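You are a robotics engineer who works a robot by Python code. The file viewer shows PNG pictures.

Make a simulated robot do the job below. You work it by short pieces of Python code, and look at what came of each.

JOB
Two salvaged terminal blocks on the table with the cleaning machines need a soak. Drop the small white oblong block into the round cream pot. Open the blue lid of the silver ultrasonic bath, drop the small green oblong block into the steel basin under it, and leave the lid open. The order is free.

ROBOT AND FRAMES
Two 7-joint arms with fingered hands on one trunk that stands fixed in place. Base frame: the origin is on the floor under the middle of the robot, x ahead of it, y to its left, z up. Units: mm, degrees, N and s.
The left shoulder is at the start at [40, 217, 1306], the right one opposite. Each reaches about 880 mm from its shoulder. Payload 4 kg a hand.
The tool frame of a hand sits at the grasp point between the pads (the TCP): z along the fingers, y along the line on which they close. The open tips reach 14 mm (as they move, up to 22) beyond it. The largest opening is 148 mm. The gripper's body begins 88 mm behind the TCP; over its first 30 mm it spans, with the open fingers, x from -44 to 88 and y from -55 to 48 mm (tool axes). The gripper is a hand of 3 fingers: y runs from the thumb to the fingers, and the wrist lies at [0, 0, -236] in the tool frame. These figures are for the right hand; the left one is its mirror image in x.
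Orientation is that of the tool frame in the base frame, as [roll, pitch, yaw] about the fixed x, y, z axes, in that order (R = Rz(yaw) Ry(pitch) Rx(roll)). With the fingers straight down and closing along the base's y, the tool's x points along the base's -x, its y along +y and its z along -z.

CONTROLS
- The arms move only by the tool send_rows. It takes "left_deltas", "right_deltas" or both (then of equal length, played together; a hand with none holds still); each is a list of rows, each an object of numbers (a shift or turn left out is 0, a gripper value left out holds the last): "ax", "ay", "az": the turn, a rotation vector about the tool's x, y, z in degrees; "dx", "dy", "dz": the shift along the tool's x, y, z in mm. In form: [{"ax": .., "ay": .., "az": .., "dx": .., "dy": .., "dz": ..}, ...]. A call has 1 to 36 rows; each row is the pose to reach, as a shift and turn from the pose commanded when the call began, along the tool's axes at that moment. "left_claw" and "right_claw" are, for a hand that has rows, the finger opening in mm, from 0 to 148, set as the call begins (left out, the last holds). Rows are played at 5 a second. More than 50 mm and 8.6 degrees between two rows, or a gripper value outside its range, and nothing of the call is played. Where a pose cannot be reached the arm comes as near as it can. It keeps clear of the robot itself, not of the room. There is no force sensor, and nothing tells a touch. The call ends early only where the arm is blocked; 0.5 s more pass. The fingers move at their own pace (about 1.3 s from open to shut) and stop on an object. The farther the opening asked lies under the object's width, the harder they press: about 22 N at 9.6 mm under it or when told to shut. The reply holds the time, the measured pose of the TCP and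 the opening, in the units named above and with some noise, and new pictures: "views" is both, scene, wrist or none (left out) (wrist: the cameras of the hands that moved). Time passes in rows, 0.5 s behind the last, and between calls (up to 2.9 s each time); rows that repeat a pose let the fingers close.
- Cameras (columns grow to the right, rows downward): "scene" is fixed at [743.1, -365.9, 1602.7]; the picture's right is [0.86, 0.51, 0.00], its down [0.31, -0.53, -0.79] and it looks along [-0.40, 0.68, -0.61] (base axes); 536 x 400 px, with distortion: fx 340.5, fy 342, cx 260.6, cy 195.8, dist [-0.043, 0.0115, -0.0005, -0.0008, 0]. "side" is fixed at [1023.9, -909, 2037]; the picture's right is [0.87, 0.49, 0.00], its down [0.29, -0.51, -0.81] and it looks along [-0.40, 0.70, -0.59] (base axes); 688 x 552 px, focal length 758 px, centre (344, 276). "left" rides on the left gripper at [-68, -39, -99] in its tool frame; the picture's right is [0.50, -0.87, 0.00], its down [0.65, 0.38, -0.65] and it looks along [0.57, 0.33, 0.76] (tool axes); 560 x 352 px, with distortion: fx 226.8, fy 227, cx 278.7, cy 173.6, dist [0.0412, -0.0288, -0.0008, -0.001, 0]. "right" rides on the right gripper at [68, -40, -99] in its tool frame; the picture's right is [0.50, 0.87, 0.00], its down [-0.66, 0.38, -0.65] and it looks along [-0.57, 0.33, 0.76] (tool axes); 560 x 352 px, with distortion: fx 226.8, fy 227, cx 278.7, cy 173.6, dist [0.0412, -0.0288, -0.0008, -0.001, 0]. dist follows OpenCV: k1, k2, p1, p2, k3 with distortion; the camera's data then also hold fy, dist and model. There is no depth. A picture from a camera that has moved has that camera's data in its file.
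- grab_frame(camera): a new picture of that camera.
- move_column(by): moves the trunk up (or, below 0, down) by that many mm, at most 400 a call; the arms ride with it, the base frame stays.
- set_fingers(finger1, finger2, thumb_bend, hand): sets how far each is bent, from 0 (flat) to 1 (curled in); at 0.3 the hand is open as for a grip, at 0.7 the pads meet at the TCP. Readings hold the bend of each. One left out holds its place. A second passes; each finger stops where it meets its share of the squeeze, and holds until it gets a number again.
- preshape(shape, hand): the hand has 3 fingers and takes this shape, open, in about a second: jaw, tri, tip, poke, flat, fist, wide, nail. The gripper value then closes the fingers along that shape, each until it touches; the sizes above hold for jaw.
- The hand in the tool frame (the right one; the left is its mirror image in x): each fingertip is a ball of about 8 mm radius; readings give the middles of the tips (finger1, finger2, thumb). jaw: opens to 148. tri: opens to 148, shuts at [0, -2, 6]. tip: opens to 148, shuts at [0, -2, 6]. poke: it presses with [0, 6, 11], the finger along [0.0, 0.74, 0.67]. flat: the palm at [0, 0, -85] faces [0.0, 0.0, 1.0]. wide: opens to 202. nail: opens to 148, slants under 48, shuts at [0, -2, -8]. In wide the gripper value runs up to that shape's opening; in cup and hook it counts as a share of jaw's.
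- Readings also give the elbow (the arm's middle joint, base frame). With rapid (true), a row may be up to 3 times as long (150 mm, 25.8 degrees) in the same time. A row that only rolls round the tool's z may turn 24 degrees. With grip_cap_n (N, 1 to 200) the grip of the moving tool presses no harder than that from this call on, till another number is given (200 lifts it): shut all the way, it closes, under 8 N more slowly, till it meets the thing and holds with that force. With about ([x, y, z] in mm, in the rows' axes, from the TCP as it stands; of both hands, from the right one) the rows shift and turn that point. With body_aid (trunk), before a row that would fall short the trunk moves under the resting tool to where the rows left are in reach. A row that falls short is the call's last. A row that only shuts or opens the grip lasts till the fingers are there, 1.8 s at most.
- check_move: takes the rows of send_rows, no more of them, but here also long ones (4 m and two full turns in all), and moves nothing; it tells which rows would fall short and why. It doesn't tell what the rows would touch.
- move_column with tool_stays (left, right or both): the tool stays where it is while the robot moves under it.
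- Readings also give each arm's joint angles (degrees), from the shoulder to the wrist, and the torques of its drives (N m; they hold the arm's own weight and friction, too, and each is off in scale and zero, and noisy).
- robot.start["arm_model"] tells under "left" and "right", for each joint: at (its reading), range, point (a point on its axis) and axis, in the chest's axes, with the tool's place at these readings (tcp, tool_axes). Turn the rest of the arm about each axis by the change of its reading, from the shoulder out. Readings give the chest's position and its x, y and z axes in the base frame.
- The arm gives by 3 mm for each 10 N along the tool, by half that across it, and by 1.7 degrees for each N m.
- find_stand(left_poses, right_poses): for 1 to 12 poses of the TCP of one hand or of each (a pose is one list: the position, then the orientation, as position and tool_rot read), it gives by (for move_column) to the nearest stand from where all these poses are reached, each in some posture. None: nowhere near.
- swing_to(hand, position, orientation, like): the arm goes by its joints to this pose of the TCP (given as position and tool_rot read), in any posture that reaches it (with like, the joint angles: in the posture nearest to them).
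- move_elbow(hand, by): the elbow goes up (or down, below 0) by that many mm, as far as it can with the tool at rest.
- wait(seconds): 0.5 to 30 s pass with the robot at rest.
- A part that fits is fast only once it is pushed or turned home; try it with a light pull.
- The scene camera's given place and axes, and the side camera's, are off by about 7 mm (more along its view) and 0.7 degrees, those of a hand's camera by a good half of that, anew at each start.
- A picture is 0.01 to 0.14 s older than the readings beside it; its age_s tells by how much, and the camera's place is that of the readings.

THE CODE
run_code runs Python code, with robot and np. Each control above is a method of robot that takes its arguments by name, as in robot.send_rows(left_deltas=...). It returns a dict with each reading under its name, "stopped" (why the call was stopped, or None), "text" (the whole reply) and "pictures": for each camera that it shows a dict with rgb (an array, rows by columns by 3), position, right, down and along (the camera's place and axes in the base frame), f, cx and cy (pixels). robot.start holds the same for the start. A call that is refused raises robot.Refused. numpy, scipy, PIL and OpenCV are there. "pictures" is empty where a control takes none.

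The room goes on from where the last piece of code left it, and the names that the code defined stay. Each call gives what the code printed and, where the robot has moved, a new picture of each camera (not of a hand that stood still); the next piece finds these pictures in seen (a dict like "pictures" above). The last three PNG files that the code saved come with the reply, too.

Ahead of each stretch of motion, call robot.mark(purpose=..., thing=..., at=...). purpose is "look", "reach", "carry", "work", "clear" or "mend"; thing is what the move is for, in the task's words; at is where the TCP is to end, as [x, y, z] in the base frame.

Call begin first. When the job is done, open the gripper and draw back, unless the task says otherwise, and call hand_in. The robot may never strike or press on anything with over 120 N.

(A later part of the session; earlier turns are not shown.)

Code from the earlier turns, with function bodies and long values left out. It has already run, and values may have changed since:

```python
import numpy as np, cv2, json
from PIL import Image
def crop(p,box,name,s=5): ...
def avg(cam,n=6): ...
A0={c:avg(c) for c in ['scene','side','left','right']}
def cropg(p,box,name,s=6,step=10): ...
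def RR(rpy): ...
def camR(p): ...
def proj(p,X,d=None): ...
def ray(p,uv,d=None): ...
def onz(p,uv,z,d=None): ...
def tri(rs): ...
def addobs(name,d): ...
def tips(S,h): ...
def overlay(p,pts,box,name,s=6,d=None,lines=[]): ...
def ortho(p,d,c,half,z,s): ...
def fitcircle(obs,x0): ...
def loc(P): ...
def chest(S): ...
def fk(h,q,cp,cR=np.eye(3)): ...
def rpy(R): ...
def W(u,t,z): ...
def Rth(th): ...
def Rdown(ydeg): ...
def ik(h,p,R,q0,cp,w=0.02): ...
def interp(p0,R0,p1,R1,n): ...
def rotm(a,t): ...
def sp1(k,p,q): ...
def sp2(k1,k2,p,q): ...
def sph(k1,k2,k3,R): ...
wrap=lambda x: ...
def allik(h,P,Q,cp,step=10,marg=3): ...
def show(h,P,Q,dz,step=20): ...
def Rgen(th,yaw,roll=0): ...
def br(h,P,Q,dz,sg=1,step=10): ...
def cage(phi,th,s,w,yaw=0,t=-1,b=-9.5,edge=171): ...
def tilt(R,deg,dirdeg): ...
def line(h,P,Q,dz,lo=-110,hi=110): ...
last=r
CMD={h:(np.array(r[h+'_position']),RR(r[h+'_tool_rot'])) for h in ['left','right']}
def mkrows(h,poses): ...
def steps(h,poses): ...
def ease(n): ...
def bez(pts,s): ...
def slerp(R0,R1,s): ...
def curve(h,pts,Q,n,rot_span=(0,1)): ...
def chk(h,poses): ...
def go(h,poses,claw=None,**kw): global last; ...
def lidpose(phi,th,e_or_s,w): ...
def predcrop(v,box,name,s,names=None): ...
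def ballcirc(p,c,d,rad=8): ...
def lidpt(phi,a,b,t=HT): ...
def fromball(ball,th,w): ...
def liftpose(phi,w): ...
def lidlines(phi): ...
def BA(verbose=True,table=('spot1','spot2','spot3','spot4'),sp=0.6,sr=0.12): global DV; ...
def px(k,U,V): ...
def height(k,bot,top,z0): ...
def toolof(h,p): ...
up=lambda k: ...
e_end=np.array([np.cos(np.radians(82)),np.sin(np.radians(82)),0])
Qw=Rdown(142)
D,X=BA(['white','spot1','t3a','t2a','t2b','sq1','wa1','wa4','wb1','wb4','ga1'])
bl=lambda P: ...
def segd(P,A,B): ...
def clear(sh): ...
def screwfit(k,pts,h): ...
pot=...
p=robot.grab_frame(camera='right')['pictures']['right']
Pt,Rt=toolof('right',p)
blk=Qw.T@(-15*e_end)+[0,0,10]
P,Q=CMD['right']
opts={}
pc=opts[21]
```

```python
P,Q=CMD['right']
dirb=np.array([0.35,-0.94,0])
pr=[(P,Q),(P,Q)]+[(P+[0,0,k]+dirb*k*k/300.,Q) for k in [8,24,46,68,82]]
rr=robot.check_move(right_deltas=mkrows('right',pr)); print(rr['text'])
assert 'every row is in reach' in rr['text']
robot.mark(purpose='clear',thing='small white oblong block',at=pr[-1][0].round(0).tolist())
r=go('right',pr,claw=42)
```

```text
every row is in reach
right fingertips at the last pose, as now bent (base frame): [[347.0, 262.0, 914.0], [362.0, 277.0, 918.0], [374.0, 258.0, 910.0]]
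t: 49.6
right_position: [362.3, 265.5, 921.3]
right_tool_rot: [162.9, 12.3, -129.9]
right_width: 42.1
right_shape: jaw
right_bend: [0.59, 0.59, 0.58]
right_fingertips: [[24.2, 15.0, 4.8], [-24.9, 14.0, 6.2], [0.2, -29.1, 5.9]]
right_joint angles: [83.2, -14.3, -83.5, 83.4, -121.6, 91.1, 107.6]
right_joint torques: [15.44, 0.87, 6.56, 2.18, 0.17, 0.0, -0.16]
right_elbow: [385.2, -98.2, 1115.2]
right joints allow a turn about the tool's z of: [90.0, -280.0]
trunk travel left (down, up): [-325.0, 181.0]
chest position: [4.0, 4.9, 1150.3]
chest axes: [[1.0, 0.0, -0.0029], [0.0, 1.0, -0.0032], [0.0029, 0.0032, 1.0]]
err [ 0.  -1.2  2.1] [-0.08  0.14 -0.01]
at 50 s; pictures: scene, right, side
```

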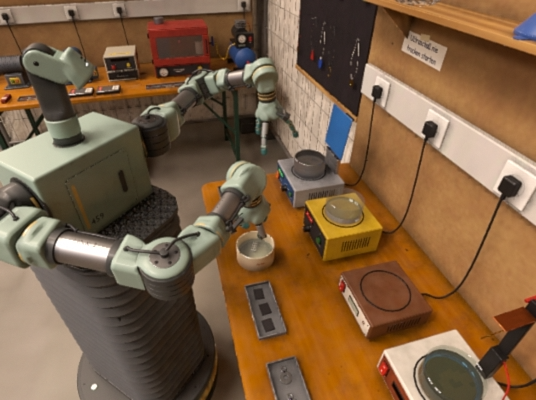

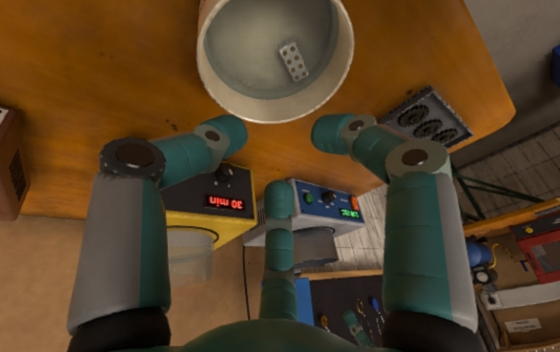

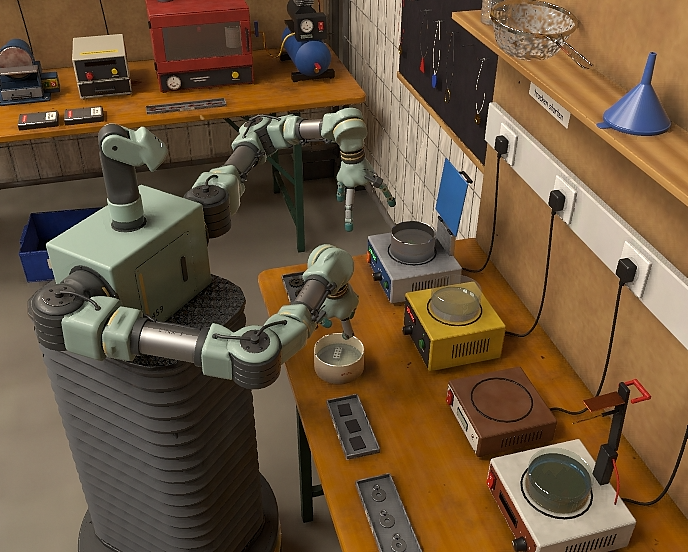

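```python
P,Q=CMD['right']
Pe=np.array([410,130,1000.])
pe=curve('right',[P+[15,-45,55],Pe],tilt(Rdown(135),8,105),8)
rr=robot.check_move(right_deltas=mkrows('right',pe)); print(rr['text'],steps('right',pe).max(0))
assert 'every row is in reach' in rr['text']
robot.mark(purpose='clear',thing='round cream pot',at=Pe.tolist())
r=go('right',pe,claw=148)
ps=robot.grab_frame(camera='side')['pictures']['side']; pc_=robot.grab_frame(camera='scene')['pictures']['scene']
im=np.hstack([A0['side']['rgb'][140:552,260:560],ps['rgb'][140:552,260:560]])
Image.fromarray(cv2.resize(im,None,fx=2.4,fy=2.4,interpolation=cv2.INTER_CUBIC)).save('a.png')
overlay(ps,[],(360,130,520,290),'b.png',6,D['side'],lidlines(95))
cropg(robot.grab_frame(camera='left')['pictures']['left'],(0,0,300,160),'c.png',4)
```

```text
every row is in reach
right fingertips at the last pose, as now bent (base frame): [[381.0, 122.0, 995.0], [417.0, 157.0, 997.0], [430.0, 109.0, 991.0]] [29.40756768  2.57899995]
t: 51.7
right_position: [409.1, 127.7, 1000.8]
right_tool_rot: [172.7, 4.1, -135.1]
right_width: 147.4
right_shape: jaw
right_bend: [0.3, 0.3, 0.3]
right_fingertips: [[71.0, 41.6, 6.2], [-71.0, 40.3, 5.7], [0.5, -81.8, 6.0]]
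right_joint angles: [97.7, -0.5, -82.9, 91.8, -114.6, 107.3, 103.9]
right_joint torques: [16.74, 2.66, 6.26, 0.7, 0.09, 0.15, -0.15]
right_elbow: [403.7, -184.4, 1200.3]
right joints allow a turn about the tool's z of: [90.0, -280.0]
trunk travel left (down, up): [-325.0, 181.0]
chest position: [3.6, 3.2, 1146.7]
chest axes: [[1.0, 0.0, -0.003], [0.0, 1.0, -0.0026], [0.003, 0.0026, 1.0]]
err [-0.9 -2.3  0.8] [0.33 0.18 0.17]
at 52 s; pictures: scene, right, side, a.png, b.png, c.png
```

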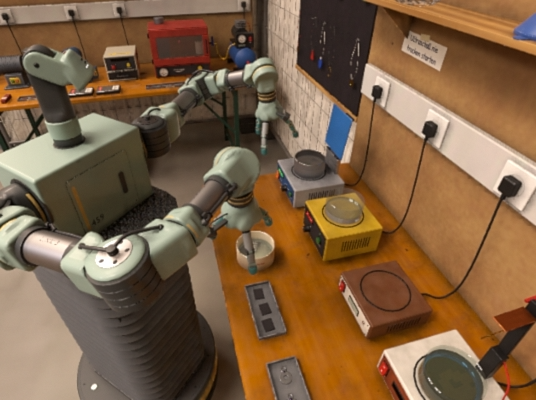

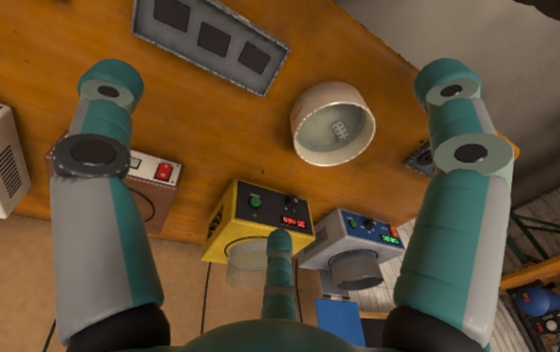

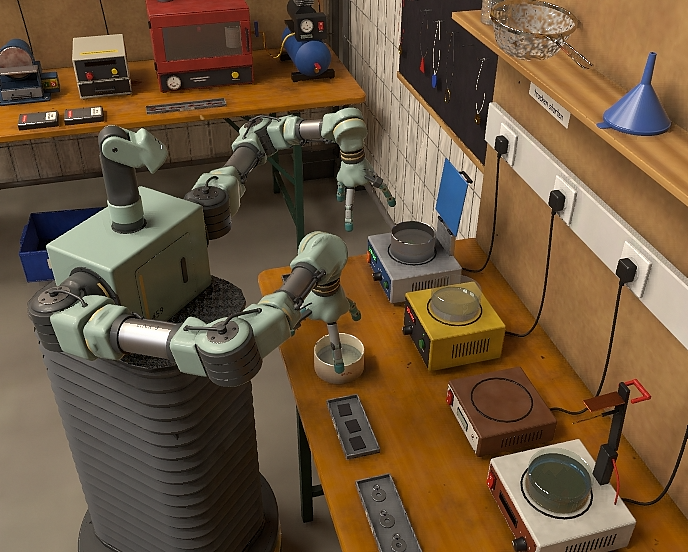

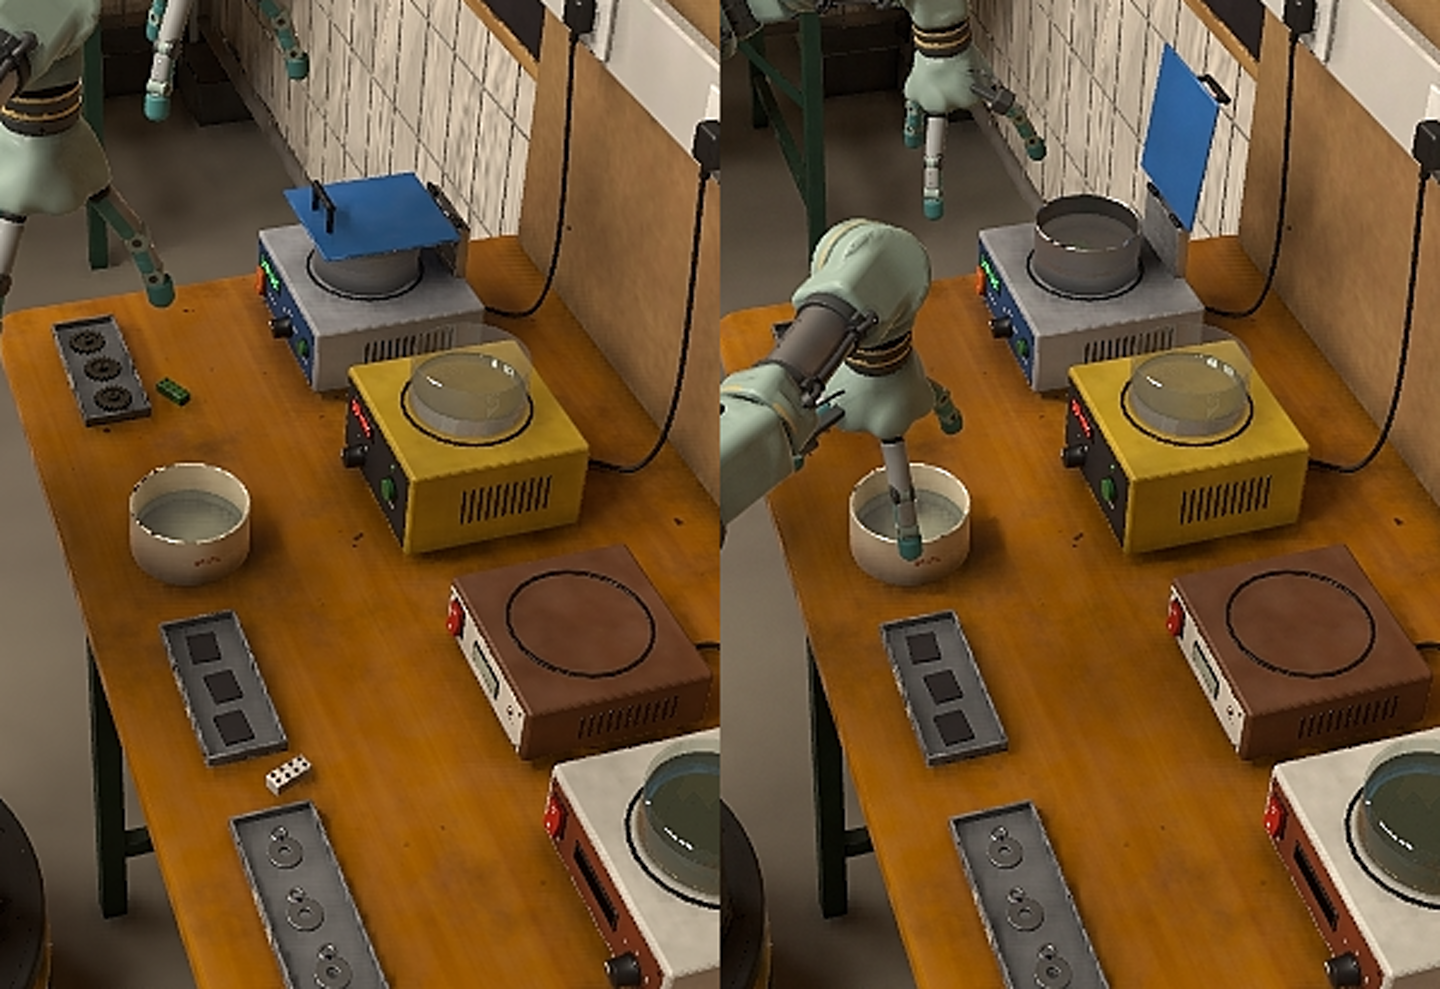

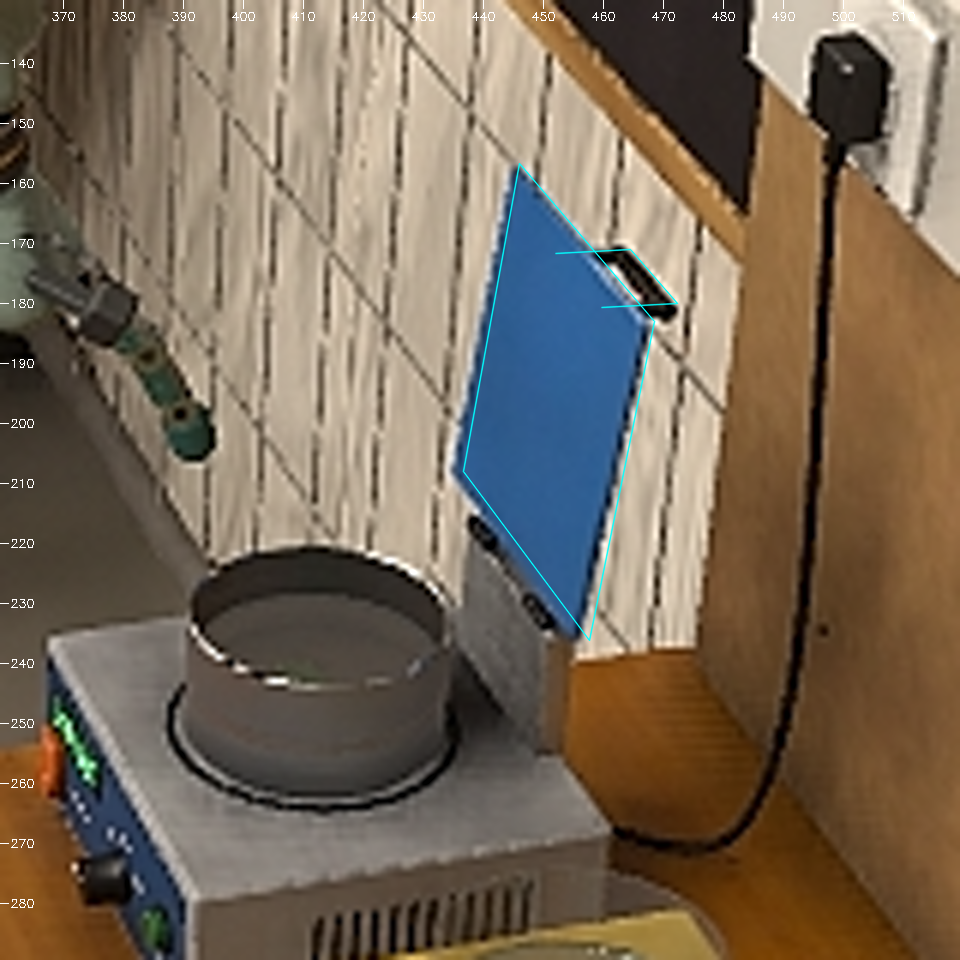

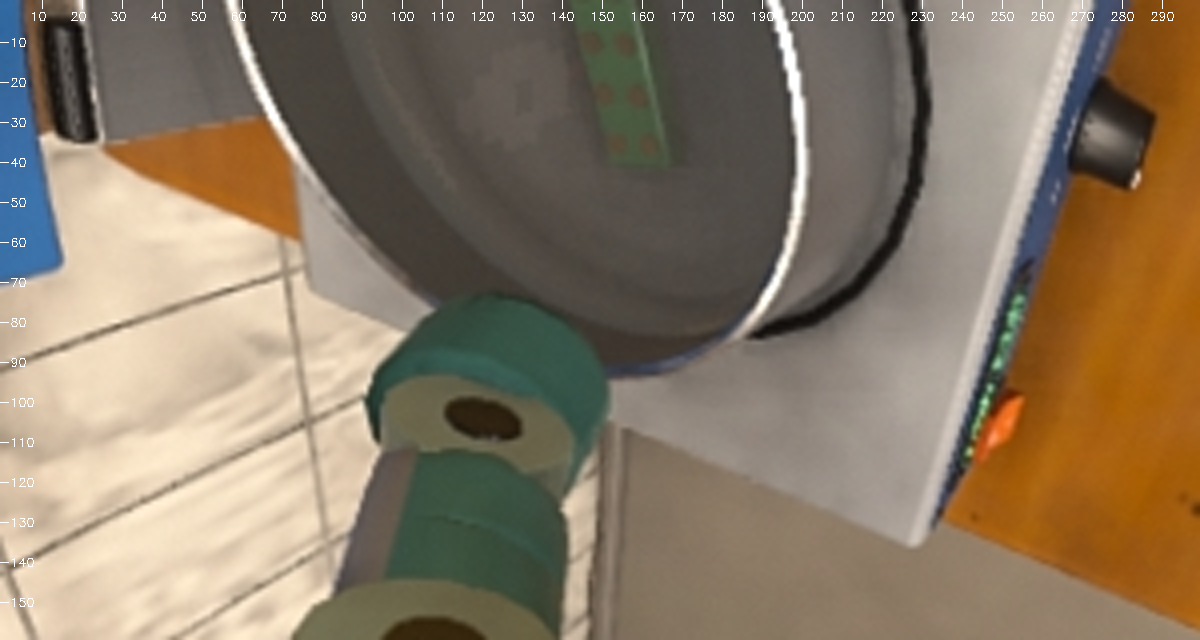

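Request:
hand_in()

```text
Handed in.
```

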